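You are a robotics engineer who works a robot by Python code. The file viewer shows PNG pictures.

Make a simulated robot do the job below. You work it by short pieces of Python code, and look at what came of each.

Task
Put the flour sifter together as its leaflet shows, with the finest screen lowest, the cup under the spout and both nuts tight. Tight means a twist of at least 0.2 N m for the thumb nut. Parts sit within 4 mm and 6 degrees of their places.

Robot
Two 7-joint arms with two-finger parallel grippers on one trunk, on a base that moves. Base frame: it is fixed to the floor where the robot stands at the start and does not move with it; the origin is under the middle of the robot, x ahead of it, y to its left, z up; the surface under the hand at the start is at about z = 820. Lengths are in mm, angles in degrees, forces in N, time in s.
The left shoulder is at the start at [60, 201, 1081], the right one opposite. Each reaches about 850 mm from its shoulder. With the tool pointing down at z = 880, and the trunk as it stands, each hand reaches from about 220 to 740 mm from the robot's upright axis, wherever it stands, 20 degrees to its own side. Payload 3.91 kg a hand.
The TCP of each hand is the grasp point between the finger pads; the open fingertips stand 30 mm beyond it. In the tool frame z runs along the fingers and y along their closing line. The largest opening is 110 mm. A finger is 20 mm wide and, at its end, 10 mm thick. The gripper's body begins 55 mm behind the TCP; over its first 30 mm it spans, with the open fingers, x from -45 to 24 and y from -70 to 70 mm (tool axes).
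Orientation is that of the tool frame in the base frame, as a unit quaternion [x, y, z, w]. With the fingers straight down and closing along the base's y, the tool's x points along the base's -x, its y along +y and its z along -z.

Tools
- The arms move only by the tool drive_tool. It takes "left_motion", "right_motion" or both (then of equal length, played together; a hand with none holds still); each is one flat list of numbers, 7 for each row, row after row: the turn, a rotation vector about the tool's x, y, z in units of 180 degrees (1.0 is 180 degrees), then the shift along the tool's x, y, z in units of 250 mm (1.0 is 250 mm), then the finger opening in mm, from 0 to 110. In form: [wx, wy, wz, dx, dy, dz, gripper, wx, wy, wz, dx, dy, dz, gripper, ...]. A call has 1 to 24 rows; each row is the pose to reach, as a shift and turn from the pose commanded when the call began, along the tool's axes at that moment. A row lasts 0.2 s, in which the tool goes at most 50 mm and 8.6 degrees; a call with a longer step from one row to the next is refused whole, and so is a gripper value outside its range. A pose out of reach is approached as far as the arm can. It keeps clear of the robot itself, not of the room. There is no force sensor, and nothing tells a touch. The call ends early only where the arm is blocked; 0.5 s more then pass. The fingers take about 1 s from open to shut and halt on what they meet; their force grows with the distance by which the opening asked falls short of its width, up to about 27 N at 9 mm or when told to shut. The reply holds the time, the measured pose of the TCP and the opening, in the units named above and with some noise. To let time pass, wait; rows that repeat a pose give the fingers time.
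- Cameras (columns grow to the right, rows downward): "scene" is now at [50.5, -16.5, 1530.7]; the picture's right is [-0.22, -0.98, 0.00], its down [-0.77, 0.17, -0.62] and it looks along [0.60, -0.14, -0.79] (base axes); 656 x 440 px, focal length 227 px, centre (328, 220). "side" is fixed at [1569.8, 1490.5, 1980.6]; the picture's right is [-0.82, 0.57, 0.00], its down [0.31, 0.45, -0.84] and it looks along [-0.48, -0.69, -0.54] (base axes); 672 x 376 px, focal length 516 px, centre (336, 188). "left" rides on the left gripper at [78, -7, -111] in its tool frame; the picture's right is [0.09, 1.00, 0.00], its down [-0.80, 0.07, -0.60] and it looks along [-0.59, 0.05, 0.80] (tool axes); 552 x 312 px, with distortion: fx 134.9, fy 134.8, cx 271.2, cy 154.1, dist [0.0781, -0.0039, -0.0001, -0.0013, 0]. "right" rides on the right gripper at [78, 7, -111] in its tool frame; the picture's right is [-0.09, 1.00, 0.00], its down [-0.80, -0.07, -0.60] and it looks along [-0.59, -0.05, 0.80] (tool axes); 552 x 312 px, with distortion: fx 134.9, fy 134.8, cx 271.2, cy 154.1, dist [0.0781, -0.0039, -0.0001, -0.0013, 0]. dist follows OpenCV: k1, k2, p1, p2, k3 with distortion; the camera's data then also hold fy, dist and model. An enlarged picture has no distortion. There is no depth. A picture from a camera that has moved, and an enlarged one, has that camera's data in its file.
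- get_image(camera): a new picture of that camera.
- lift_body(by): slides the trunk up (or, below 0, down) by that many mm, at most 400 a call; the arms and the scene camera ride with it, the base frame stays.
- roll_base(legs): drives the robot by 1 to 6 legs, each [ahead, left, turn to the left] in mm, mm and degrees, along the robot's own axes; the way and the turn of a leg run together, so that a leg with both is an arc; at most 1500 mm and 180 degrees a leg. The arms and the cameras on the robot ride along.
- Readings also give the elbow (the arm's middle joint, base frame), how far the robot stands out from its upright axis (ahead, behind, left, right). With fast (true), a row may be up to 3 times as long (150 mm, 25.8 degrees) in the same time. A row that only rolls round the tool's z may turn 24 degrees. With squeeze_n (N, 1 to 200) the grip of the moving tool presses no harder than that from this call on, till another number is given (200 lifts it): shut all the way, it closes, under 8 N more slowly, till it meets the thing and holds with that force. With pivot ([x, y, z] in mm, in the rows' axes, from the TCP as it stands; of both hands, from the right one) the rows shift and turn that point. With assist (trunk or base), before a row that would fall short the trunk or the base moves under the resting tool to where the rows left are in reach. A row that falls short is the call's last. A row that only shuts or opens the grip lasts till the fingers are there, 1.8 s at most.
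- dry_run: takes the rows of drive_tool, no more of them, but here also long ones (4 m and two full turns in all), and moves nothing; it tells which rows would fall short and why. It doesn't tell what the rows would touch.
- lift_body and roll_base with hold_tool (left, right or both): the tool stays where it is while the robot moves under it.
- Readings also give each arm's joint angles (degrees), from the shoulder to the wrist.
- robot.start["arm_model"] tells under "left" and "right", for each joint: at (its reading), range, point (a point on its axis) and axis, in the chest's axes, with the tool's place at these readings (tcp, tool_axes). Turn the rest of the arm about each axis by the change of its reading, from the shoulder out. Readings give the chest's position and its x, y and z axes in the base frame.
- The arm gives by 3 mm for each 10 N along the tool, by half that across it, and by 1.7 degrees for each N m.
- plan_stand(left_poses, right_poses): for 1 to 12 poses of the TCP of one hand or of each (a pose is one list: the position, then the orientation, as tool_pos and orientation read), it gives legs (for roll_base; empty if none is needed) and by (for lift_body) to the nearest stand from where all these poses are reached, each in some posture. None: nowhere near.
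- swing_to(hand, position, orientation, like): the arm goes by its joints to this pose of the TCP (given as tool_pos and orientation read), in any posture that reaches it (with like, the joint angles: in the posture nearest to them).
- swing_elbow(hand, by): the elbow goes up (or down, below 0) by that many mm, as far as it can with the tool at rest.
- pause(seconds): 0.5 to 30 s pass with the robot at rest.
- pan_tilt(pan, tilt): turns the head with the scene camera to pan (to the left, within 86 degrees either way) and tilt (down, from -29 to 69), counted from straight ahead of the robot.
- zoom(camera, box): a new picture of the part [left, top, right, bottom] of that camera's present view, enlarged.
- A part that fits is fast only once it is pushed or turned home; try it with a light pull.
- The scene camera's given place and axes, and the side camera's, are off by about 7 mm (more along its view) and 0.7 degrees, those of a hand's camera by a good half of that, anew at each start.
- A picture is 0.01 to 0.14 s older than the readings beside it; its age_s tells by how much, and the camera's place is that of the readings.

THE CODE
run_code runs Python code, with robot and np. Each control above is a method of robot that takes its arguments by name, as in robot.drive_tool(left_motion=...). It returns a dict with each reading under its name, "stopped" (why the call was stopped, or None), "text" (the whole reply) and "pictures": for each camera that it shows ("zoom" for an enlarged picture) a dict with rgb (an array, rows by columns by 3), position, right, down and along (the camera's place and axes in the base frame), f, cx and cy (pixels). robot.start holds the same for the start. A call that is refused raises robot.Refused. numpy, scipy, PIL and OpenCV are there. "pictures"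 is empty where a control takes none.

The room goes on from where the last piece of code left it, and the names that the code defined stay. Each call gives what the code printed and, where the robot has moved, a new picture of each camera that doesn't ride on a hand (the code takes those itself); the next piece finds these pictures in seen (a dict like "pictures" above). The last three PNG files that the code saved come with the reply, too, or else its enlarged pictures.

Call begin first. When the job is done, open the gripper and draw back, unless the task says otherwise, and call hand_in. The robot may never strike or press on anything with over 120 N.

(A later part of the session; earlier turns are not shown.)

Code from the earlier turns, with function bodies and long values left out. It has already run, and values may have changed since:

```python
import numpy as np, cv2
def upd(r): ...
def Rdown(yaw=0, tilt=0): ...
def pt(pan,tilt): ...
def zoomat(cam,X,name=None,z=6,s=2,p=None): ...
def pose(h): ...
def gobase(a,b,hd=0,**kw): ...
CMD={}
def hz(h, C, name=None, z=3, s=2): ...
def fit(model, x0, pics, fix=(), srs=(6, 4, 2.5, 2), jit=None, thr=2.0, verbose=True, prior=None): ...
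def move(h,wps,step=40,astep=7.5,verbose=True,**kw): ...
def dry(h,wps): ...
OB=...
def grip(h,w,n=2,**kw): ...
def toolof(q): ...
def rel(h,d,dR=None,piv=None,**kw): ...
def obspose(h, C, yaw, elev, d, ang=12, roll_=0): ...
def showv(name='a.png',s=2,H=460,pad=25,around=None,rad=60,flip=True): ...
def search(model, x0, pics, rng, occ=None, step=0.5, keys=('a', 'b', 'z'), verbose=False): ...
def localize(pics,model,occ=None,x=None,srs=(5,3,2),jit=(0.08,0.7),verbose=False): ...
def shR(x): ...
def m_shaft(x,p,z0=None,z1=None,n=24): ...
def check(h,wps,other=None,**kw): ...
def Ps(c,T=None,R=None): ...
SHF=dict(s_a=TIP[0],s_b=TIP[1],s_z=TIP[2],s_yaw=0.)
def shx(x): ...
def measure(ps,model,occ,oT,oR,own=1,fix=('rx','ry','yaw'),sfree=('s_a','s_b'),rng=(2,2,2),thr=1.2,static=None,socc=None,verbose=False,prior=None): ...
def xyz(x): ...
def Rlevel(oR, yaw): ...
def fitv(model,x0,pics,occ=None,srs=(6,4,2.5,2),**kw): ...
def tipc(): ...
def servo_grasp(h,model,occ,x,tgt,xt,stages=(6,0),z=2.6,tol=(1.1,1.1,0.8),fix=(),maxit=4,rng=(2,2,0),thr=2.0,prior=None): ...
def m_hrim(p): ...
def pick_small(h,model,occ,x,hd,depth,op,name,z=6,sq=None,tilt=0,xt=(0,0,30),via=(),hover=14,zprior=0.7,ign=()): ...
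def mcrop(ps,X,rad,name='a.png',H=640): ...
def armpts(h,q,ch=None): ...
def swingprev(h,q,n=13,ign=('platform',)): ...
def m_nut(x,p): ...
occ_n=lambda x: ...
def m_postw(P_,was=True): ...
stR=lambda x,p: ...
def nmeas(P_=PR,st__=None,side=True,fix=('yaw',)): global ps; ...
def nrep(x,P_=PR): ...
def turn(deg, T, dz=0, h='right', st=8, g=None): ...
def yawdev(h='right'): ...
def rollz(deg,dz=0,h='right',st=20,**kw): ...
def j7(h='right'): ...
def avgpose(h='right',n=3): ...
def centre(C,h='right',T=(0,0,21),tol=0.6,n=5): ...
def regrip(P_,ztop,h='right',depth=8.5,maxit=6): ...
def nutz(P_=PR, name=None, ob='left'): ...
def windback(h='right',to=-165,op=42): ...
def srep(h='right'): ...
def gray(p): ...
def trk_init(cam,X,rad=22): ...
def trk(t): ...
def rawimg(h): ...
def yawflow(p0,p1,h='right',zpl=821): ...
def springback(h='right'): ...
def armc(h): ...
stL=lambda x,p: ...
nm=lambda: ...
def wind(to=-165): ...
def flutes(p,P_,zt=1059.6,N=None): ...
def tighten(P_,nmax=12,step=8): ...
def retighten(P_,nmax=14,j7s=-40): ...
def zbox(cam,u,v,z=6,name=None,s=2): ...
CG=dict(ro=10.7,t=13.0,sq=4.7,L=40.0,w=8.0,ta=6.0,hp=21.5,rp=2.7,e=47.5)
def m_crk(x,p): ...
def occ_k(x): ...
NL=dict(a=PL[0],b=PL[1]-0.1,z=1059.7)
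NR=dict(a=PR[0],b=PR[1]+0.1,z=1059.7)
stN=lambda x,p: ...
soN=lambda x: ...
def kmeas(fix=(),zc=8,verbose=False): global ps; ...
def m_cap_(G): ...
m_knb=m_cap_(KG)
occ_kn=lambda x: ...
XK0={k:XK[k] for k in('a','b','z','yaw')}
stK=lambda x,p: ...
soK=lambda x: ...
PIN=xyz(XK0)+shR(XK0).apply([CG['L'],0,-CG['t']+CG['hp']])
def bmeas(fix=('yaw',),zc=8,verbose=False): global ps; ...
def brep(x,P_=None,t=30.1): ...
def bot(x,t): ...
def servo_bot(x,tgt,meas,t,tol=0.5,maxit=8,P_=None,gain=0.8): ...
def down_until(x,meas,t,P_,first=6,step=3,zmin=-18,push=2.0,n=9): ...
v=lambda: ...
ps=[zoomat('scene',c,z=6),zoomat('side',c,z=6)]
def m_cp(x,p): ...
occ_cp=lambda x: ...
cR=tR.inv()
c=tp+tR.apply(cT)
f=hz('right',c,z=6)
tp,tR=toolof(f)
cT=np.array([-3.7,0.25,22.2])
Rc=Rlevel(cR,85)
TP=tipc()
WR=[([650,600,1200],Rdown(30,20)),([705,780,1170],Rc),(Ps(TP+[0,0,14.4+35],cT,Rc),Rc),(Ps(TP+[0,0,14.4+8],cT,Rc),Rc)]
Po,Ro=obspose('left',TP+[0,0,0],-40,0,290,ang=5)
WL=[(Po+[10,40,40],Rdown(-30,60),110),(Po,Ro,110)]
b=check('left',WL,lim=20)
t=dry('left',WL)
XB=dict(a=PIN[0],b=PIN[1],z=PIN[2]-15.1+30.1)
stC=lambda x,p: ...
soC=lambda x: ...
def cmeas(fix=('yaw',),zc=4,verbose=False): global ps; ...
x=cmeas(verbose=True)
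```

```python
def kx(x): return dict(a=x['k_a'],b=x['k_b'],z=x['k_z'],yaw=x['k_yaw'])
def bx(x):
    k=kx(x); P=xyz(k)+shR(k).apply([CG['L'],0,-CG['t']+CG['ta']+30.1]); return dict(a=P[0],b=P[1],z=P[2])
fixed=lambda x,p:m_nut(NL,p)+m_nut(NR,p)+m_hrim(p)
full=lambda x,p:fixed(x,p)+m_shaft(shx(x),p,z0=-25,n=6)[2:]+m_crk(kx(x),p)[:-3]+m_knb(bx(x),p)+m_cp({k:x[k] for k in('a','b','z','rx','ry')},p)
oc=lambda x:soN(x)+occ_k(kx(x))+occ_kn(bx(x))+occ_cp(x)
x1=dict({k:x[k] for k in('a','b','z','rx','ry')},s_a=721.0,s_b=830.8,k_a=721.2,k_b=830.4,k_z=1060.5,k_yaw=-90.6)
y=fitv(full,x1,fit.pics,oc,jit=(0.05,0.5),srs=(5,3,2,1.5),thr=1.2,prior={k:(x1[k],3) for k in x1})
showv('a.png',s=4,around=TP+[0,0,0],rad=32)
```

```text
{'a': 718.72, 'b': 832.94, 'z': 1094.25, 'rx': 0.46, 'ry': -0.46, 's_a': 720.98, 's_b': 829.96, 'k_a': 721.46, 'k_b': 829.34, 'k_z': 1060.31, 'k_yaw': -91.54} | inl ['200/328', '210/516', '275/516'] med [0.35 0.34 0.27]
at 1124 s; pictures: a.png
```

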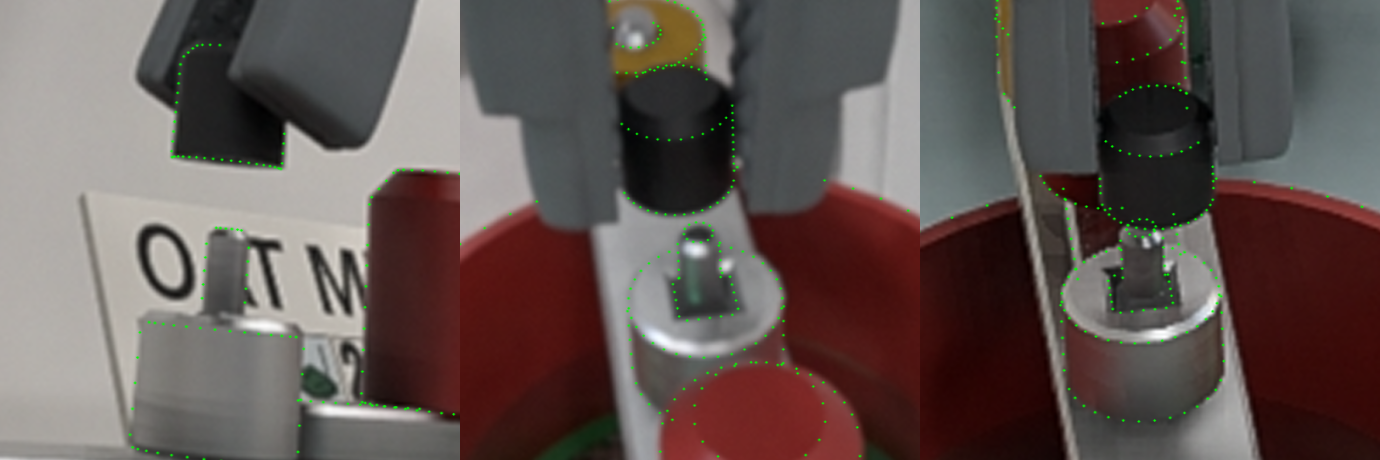

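```python
XK0=kx(y); XB=bx(y); SHF.update(s_a=y['s_a'],s_b=y['s_b']); TP=tipc()
x=dict(x,**{k:y[k] for k in('a','b','z','rx','ry')})
tp,tR=toolof(fit.pics[1]); cT=tR.inv().apply(xyz(x)-tp); print(cT)
def cm():
    x=cmeas(); print('   tip',np.round([x['s_a']-TP[0],x['s_b']-TP[1]],2)); return x
x=servo_bot(x,TP+[0,0,2.2],cm,14.4,P_=TP,tol=0.5,maxit=9)
showv('a.png',s=4,around=TP+[0,0,0],rad=28)
```

```text
[-5.00175641  0.30534552 24.5250225 ]
   tip [ 0.14 -0.33]
bottom-tip [-0.24  0.69  1.97] rot [ 0.1 -0.3] kin-fit [ 0.1 -0.   0.1] dev [0.3 1.2 0.2] w 14.9
   tip [ 0.12 -0.35]
bottom-tip [-0.27  0.49  1.9 ] rot [ 0.3 -0.2] kin-fit [ 0.1 -0.   0.1] dev [ 0.2  1.6 -0. ] w 14.9
at 1124 s; pictures: scene, side, a.png
```

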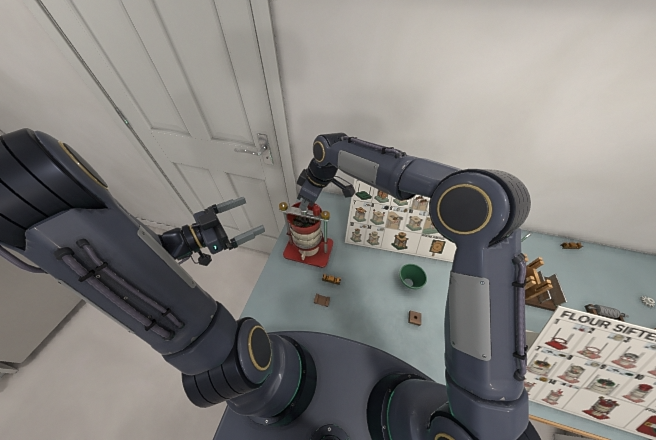

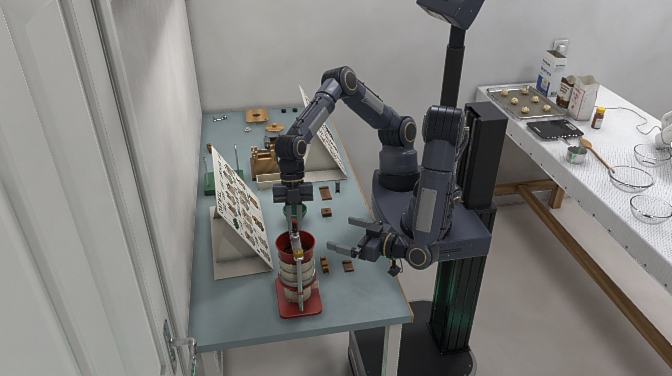

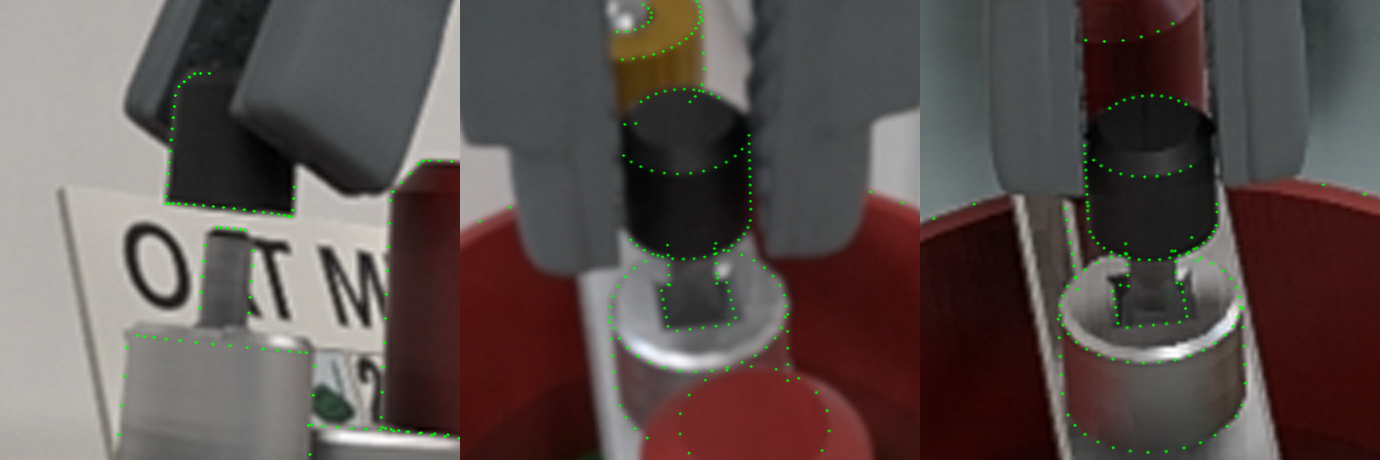

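```python
TP=TP+[0.12,-0.33,0]; SHF.update(s_a=TP[0],s_b=TP[1])
rel('right',[0.3,-0.7,-5.5],verbose=False); x=cmeas(zc=0); brep(x,TP,14.4)
if pose('right')[0][2]-CMD['right'][0][2]<2:
    x=down_until(x,lambda:cmeas(zc=-3),14.4,TP,first=2.5,step=2.5,zmin=-13,push=2.2)
showv('a.png',s=4,around=TP+[0,0,-5],rad=28)
```

```text
bottom-tip [ 0.15  0.59 -4.13] rot [0.6 0.4] kin-fit [-0.   0.1 -0. ] dev [ 0.2  1.5 -0.3] w 14.9
bottom-tip [ 3.73  1.07 -7.02] rot [ 0.7 -0.6] kin-fit [ 0.3  0.4 -0.3] dev [ 0.6  0.5 -1.1] w 14.9
bottom-tip [ 1.19  0.2  -9.16] rot [0.  0.7] kin-fit [-0.2  0.3 -0.2] dev [-0.1  1.7 -0.7] w 14.9
bottom-tip [  0.65   0.36 -10.4 ] rot [0.5 0.6] kin-fit [-0.1  0.1 -0. ] dev [-0.4  0.7  1.7] w 14.9
bottom-tip [  0.76   0.32 -10.38] rot [0.9 0.2] kin-fit [-0.1  0.2 -0.1] dev [-0.3  0.7  4.2] w 14.9
at 1127 s; pictures: scene, side, a.png
```

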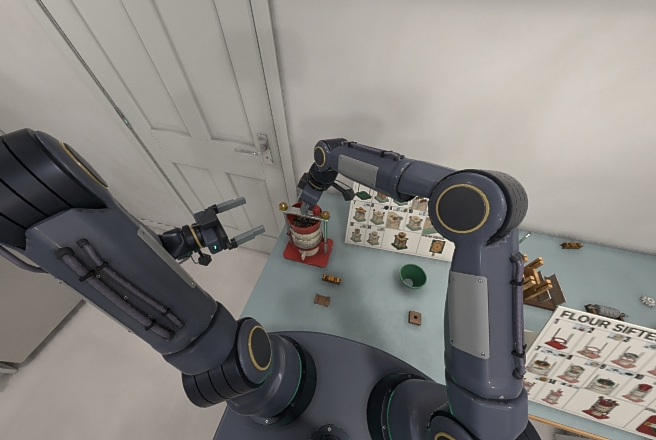

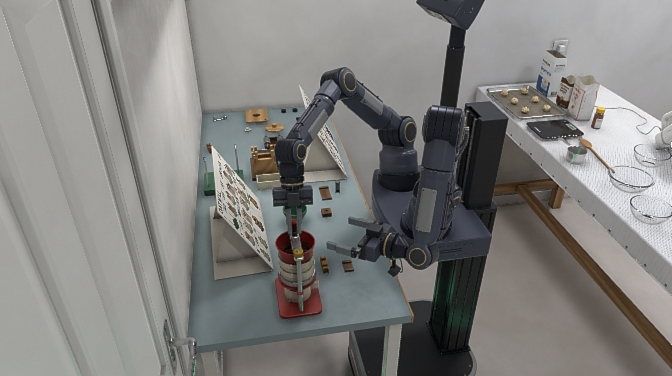

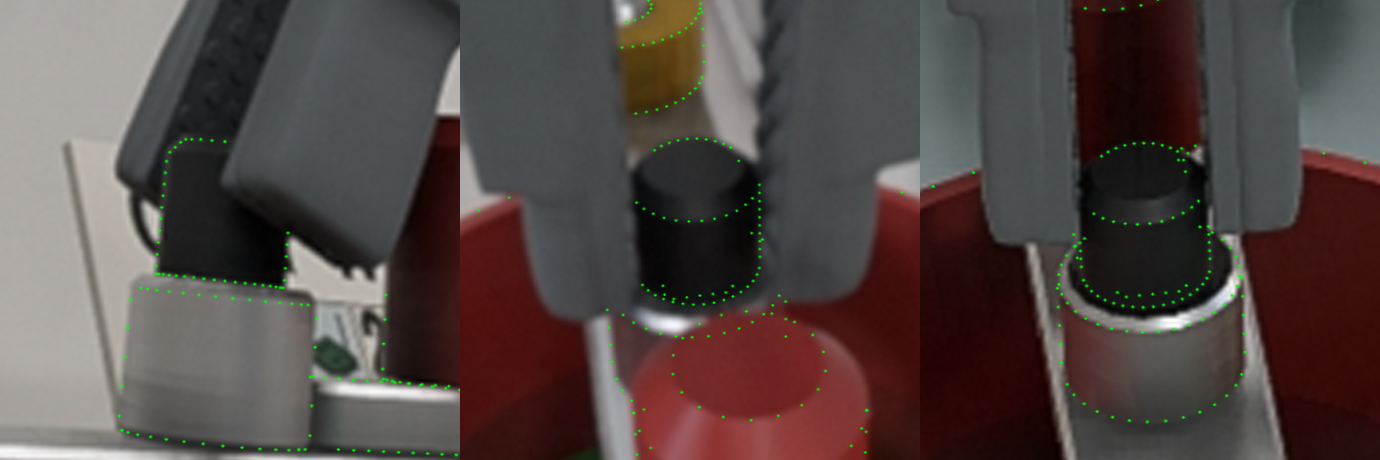

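```python
v=lambda:hz('left',TP+[0,0,-14],z=6)
rel('right',[0,0,-2],verbose=False); srep(); p1=v(); zc_=pose('right')[0][2]
rel('right',[0,0,(zc_-CMD['right'][0][2])+2.4],verbose=False); srep(); p2=v()
rel('right',[0,0,-7.5],verbose=False); srep(); p3=v()
mcrop([p1,p2,p3],TP+[0,-2,-16],26,H=460)
```

```text
OFF by [-0.1  0.7  6.2] []
[ 720.1  815.  1096.9] dev [-0.1  0.7  6.2] [ 0.06 -0.5   0.07] j7 -38.8 w 14.9
[ 721.1  816.3 1097.4] dev [ 0.8  2.  -1.9] [-0.13 -0.2   0.  ] j7 -38.9 w 14.9
OFF by [-0.2  1.8  5.8] []
[ 720.1  816.1 1097.6] dev [-0.2  1.8  5.8] [ 0.12 -0.59  0.05] j7 -38.9 w 14.9
at 1129 s; pictures: scene, side, a.png
```

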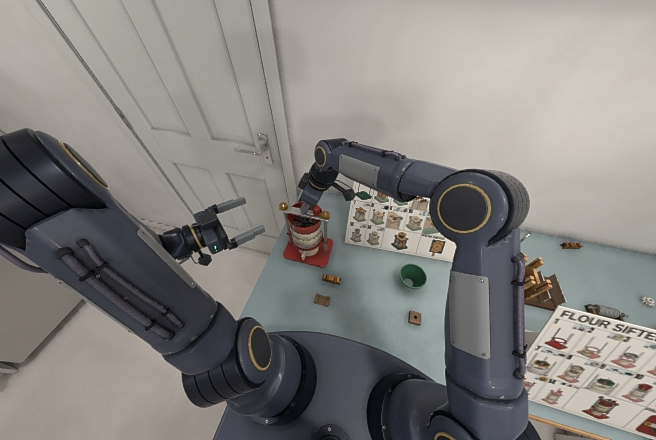

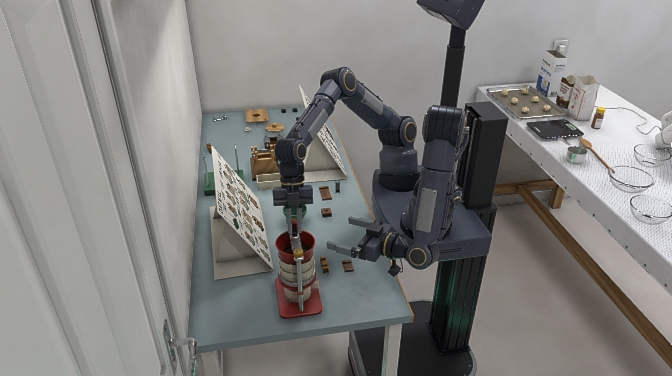

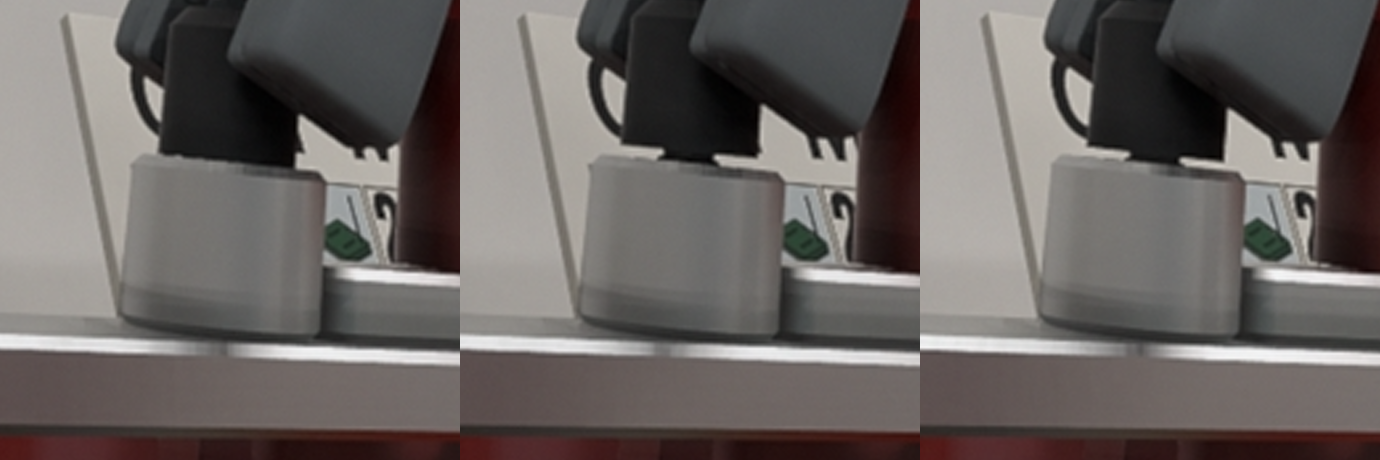

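```python
rel('right',[0,1.0,5],verbose=False); srep(); p4=v(); grip('right',30,3); p5=v(); rel('right',[0,0,40],verbose=False); upd(robot.pause(seconds=1)); p6=v()
mcrop([p4,p5,p6],TP+[0,-2,-12],22,H=460)
```

```text
[ 720.5  816.5 1097.7] dev [0.2 1.2 0.9] [-0.17 -0.35  0.01] j7 -38.8 w 14.9
right width 30.0 dev [0.1 1.1 0.4]
at 1133 s; pictures: scene, side, a.png
```

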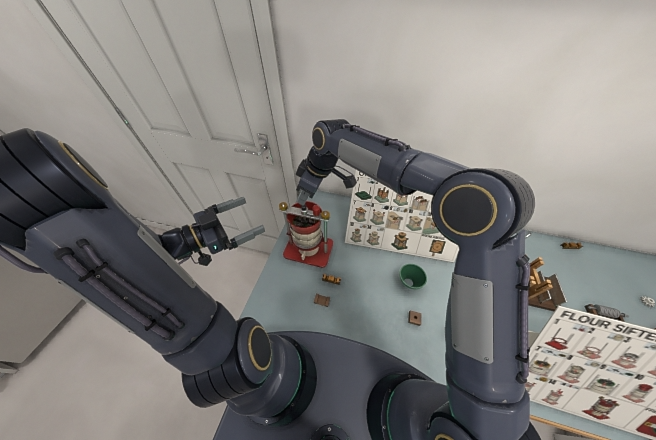

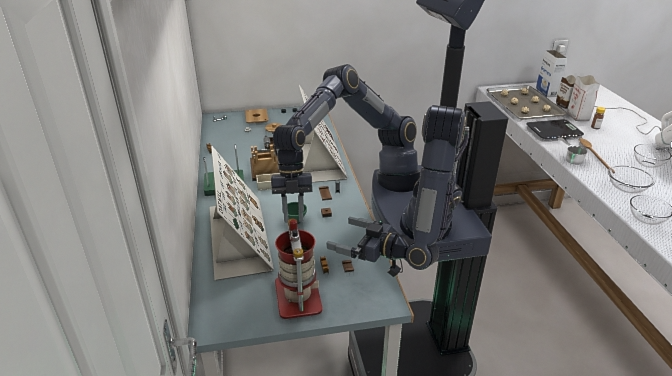

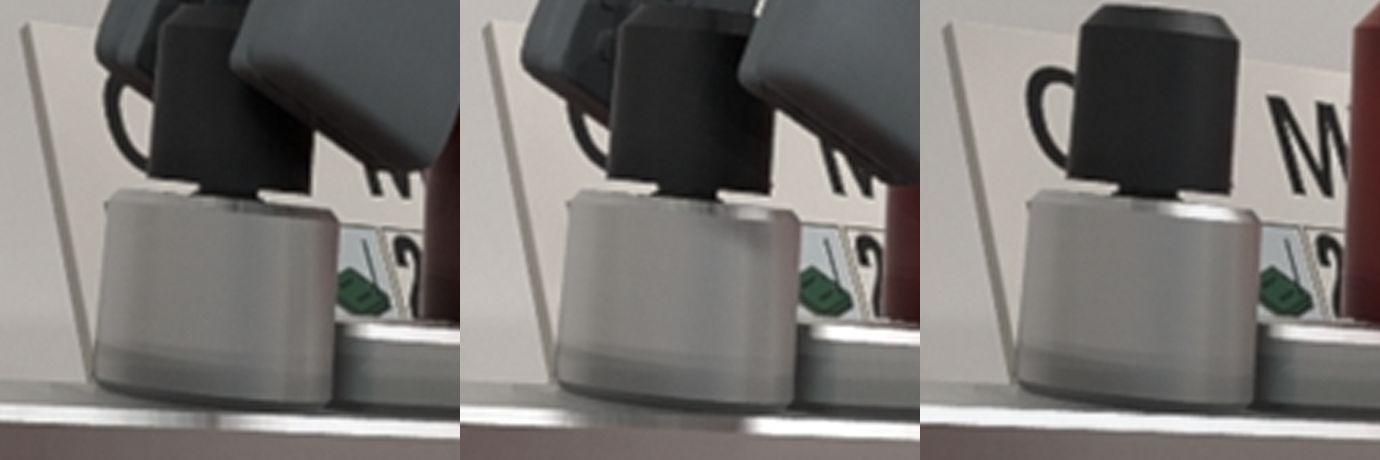

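```python
rel('right',[0,0,-28],verbose=False); upd(robot.pause(seconds=0.5))
xc2=dict(a=TP[0]+0.5,b=TP[1],z=1077.0)
x,f=servo_grasp('right',m_cp,occ_cp,xc2,np.array([0,0,-7.0]),[0,0,30],stages=(11,0),z=5,tol=(0.9,0.9,0.9),rng=(3,3,0),prior={'z':(1077.0,0.4)})
grip('right',0,3); srep(); z0=pose('right')[0][2]; d0=z0-CMD['right'][0][2]; p1=v()
rel('right',[0,0,d0+2.5],verbose=False); srep(); p2=v()
if pose('right')[0][2]-z0<1.0:
    rel('right',[0,0,1.2],verbose=False); srep(); p2=v()
rel('right',[0,0,z0-CMD['right'][0][2]-4.5],verbose=False); srep(); p3=v()
mcrop([p1,p2,p3],TP+[0,-2,-12],22,H=460)
```

```text
11 [-1.13  1.92 -1.31] {'a': 723.2, 'b': 829.4, 'z': 1077.3}
0 [  0.13   0.34 -10.52] {'a': 721.6, 'b': 829.3, 'z': 1077.4}
0 [0.49 1.13 0.53] {'a': 721.8, 'b': 830.0, 'z': 1077.6}
0 [ 0.32 -0.58 -0.39] {'a': 722.6, 'b': 828.9, 'z': 1077.6}
right width 15.1 dev [0.1 1.1 0.1]
[ 719.9  819.3 1097.6] dev [0.1 1.1 0.1] [0.   0.28 0.04] j7 -38.9 w 15.1
[ 721.3  819.2 1098.7] dev [ 1.4  1.  -1.4] [0.   0.28 0.04] j7 -38.9 w 15.1
[ 722.4  817.8 1097. ] dev [ 2.6 -0.3  3.9] [ 0.15 -0.17  0.11] j7 -39.1 w 15.2
at 1138 s; pictures: scene, side, a.png
```

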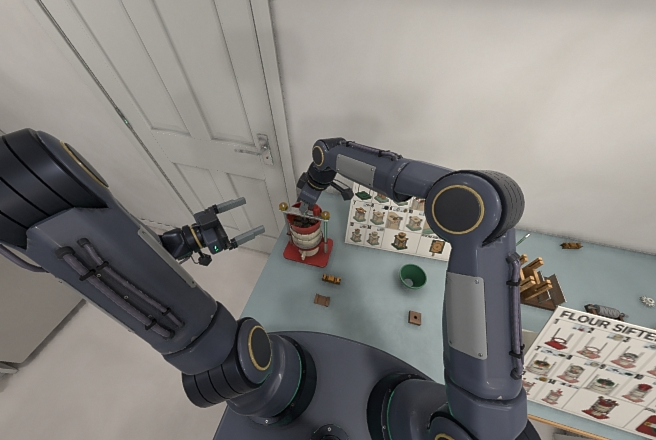

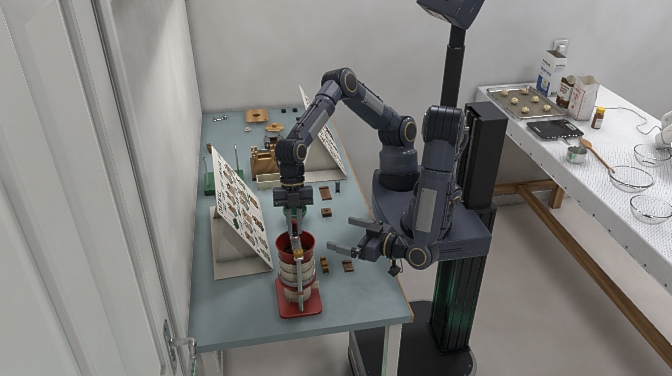

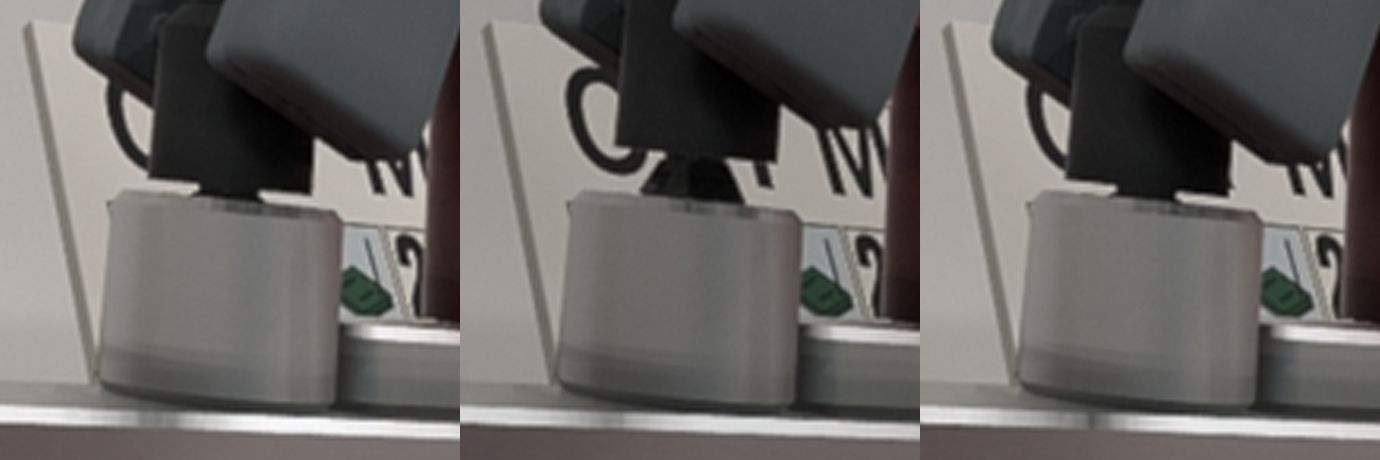

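```python
rel('right',[0,0,3.5],verbose=False); grip('right',30,3); rel('right',[0,-8,45],verbose=False)
WR=[([690,760,1190],Rdown(60,15),110),([660,700,1200],Rdown(45,25),110)]
b=check('right',WR,lim=20); t=dry('right',WR); print(t)
if b or 'every' not in t: raise SystemExit
move('right',WR); armc('right'); upd(robot.pause(seconds=1))
c=np.array([720,820,1055.]); ps=[hz('left',c,z=2.8),hz('right',c,z=3),zoomat('side',c,z=6),zoomat('scene',c,z=6)]
pl=localize(ps,fixed,lambda x:soC(x),None,srs=(6,3,2))
x1=dict(a=TP[0],b=TP[1],z=1077.0,rx=0,ry=0,k_a=XK0['a'],k_b=XK0['b'],k_z=1060.3,k_yaw=-91)
full2=lambda x,p:fixed(x,p)+m_crk(kx(x),p)[:2]+m_knb(bx(x),p)+m_cp({k:x[k] for k in('a','b','z','rx','ry')},p)
y=fitv(full2,x1,pl,oc,jit=(0.05,0.5),srs=(5,3,2,1.5),thr=1.2,prior={k:(x1[k],3) for k in x1})
showv('a.png',s=3,around=c,rad=75,H=460)
c=np.array([720,830,950.]); mcrop([zoomat('side',c,z=3.2),zoomat('scene',c,z=4.5)],c,150,'b.png',H=690)
```

```text
right width 30.0 dev [ 0.7  1.1 -0.3]
clear
every row is in reach
right p=[ 661.6  699.8 1198.6] z=[ 0.304  0.299 -0.904] y=[-0.703  0.711 -0.002] w=109.9 j=[-48.  27.  -5.  94. -15.  49.   4.]
arm [('knobS', 232), ('postR', 240), ('nutR', 240)] elbow [ 402.  415. 1469.]
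{'a': 720.76, 'b': 830.23, 'z': 1077.08, 'rx': -0.02, 'ry': -0.06, 'k_a': 721.04, 'k_b': 829.88, 'k_z': 1060.49, 'k_yaw': -90.72} | inl ['212/274', '271/436', '296/436', '269/444'] med [0.23 0.37 0.3  0.26]
at 1144 s; pictures: scene, side, a.png, b.png
```

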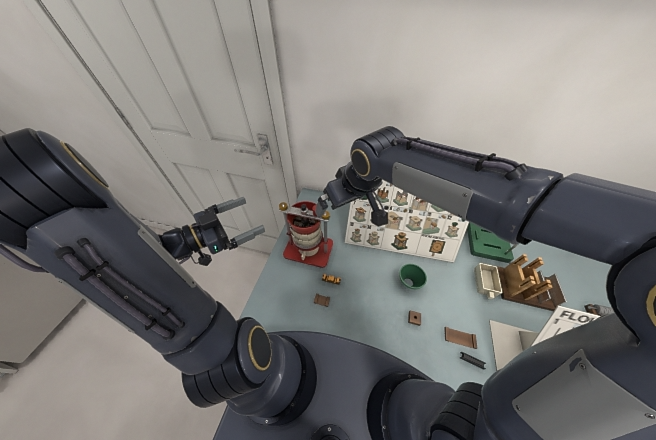

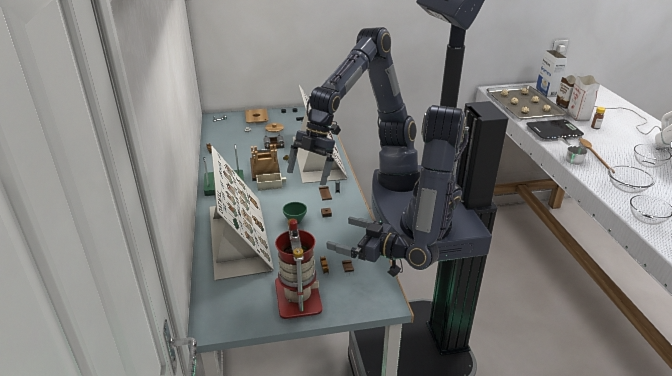

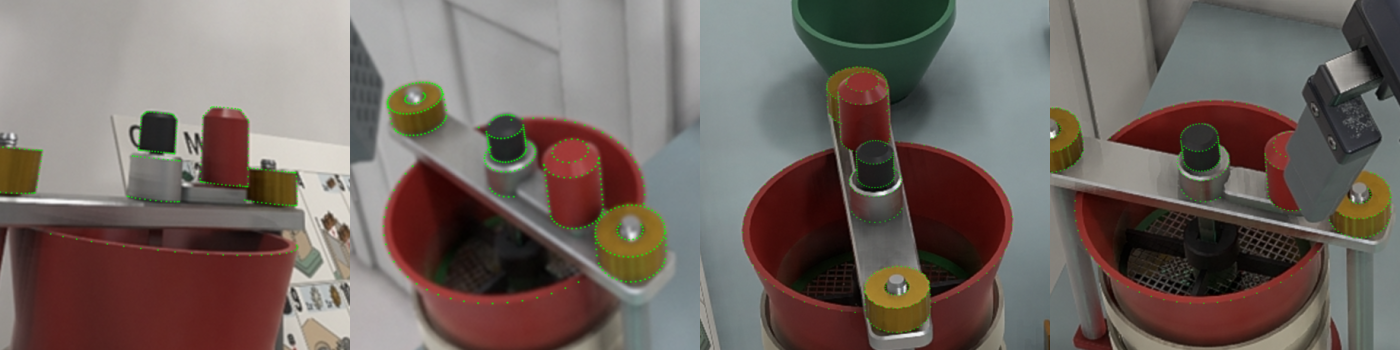

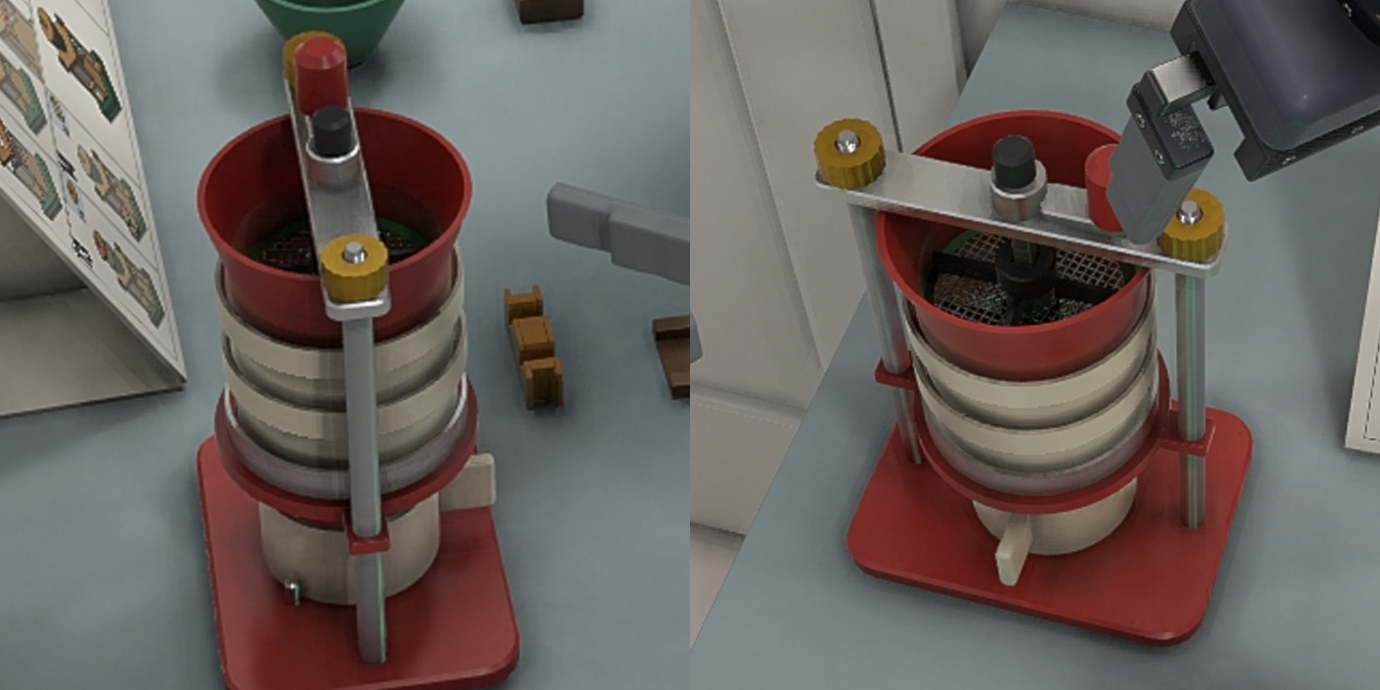

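```python
WL=[([596,1000,1175],Rdown(-30,60),110),([600,1030,1200],Rdown(-15,35),110)]
b=check('left',WL,lim=20); t=dry('left',WL); print(t)
if b or 'every' not in t: raise SystemExit
move('left',WL); armc('left')
WR=[([620,440,1210],Rdown(0,15),110)]
b=check('right',WR,lim=20); t=dry('right',WR); print(t)
if b or 'every' not in t: raise SystemExit
move('right',WR); armc('right')
gobase(90,612); pt(5,45); upd(robot.pause(seconds=3))
c=np.array([720,830,945.]); mcrop([zoomat('scene',c,z=5),zoomat('side',c,z=3.2)],c,155,'a.png',H=690)
zoomat('side',[700,100,830],'b.png',z=2,s=2)
```

```text
clear
every row is in reach
left p=[ 601.5 1031.7 1197.7] z=[ 0.555 -0.142 -0.82 ] y=[0.253 0.967 0.004] w=109.9 j=[ 25. -11. -12. 109.  14.  50. -64.]
arm [('table', 283), ('nutL', 288), ('postL', 290)] elbow [ 233.  903. 1470.]
clear
every row is in reach
right p=[ 618.8  441.8 1206.3] z=[ 0.262 -0.004 -0.965] y=[ 0.003  1.    -0.003] w=109.9 j=[-43.  -0. -19. 110. -27.  66.  31.]
arm [('table', 285), ('leafS', 299), ('block', 338)] elbow [ 297.  294. 1460.]
base [8.600e+01 6.136e+02 1.000e-01] None [411.0, 287.0, 505.0, 388.0]
at 1154 s; pictures: scene, side, a.png, b.png
```

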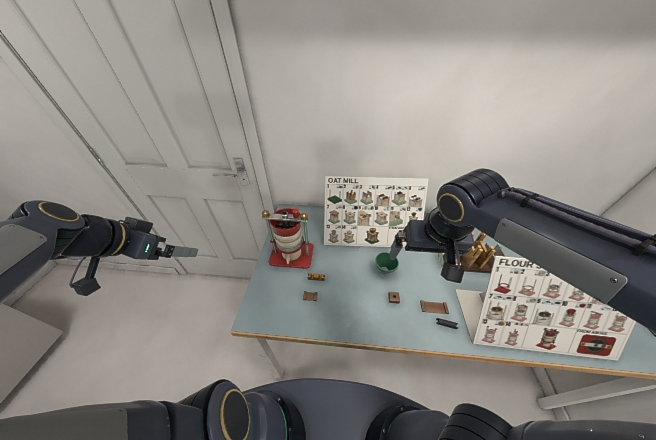

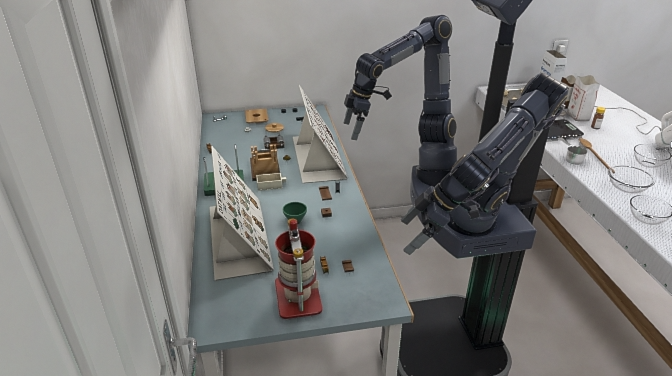

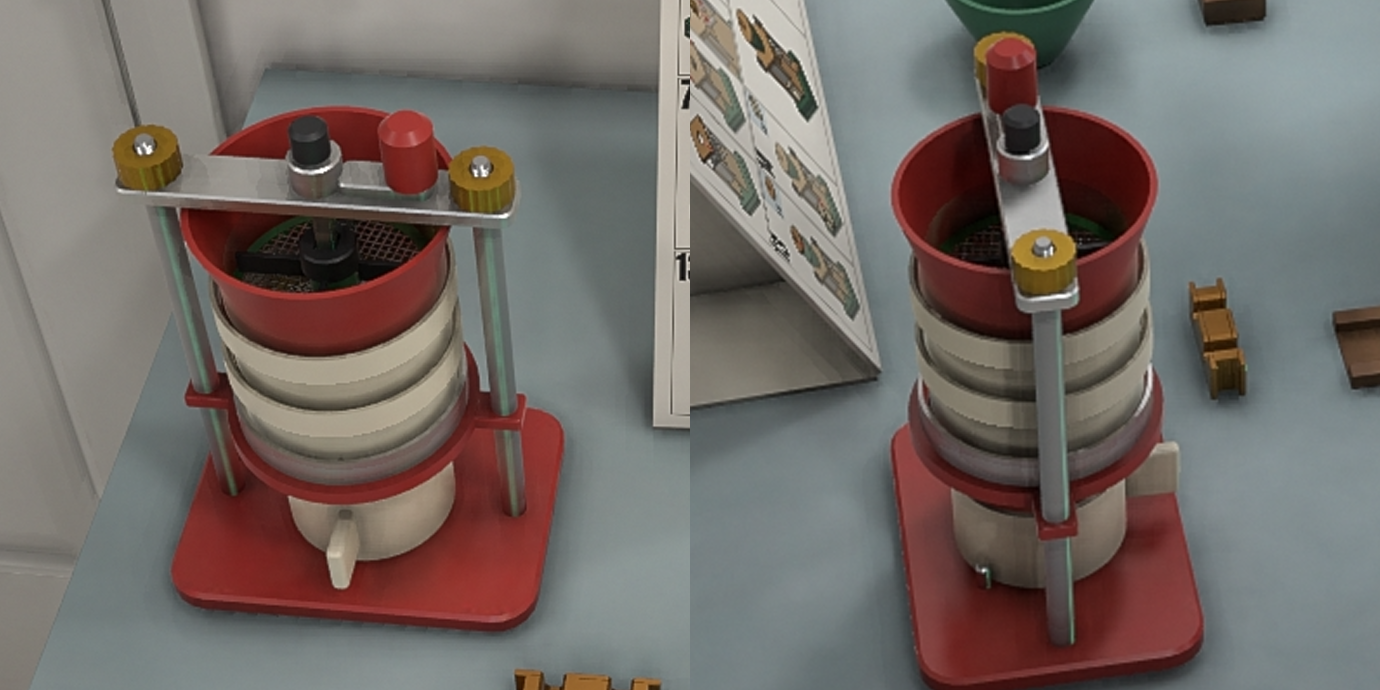

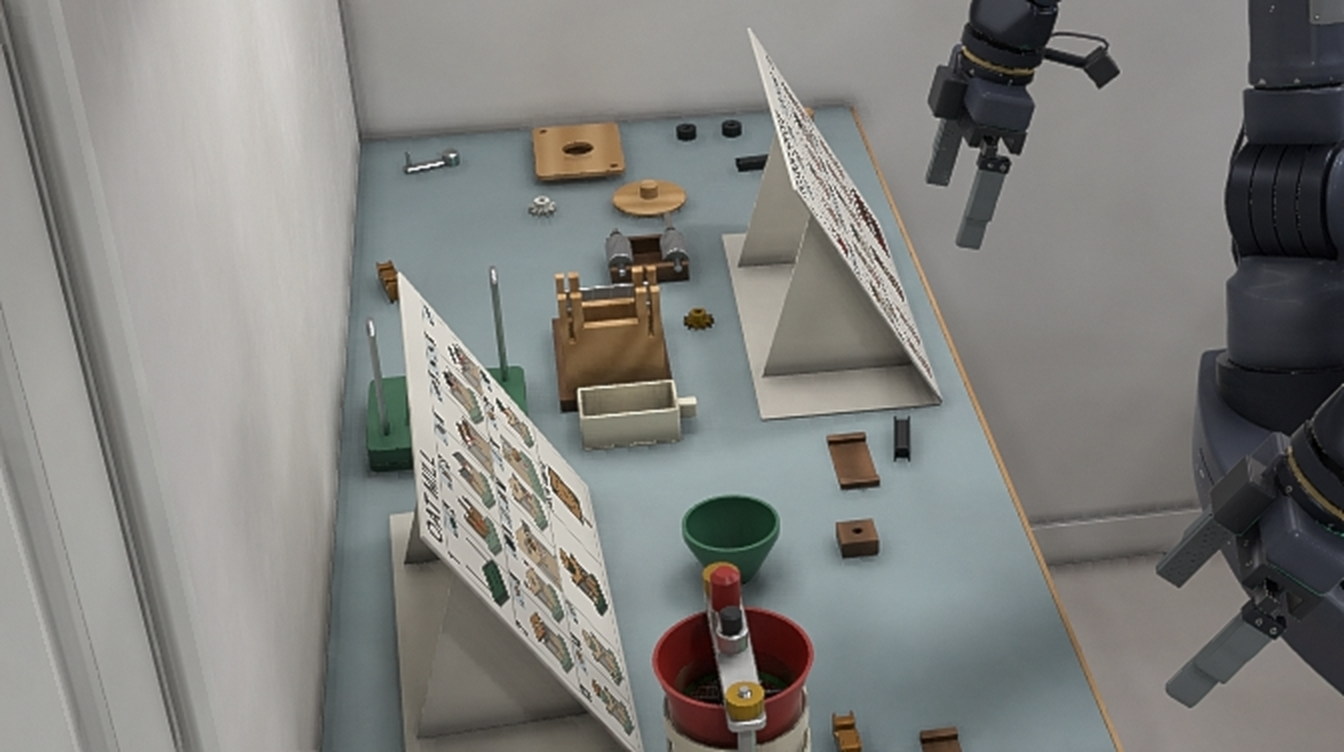

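Request:
hand_in()

```text
Handed in.
```

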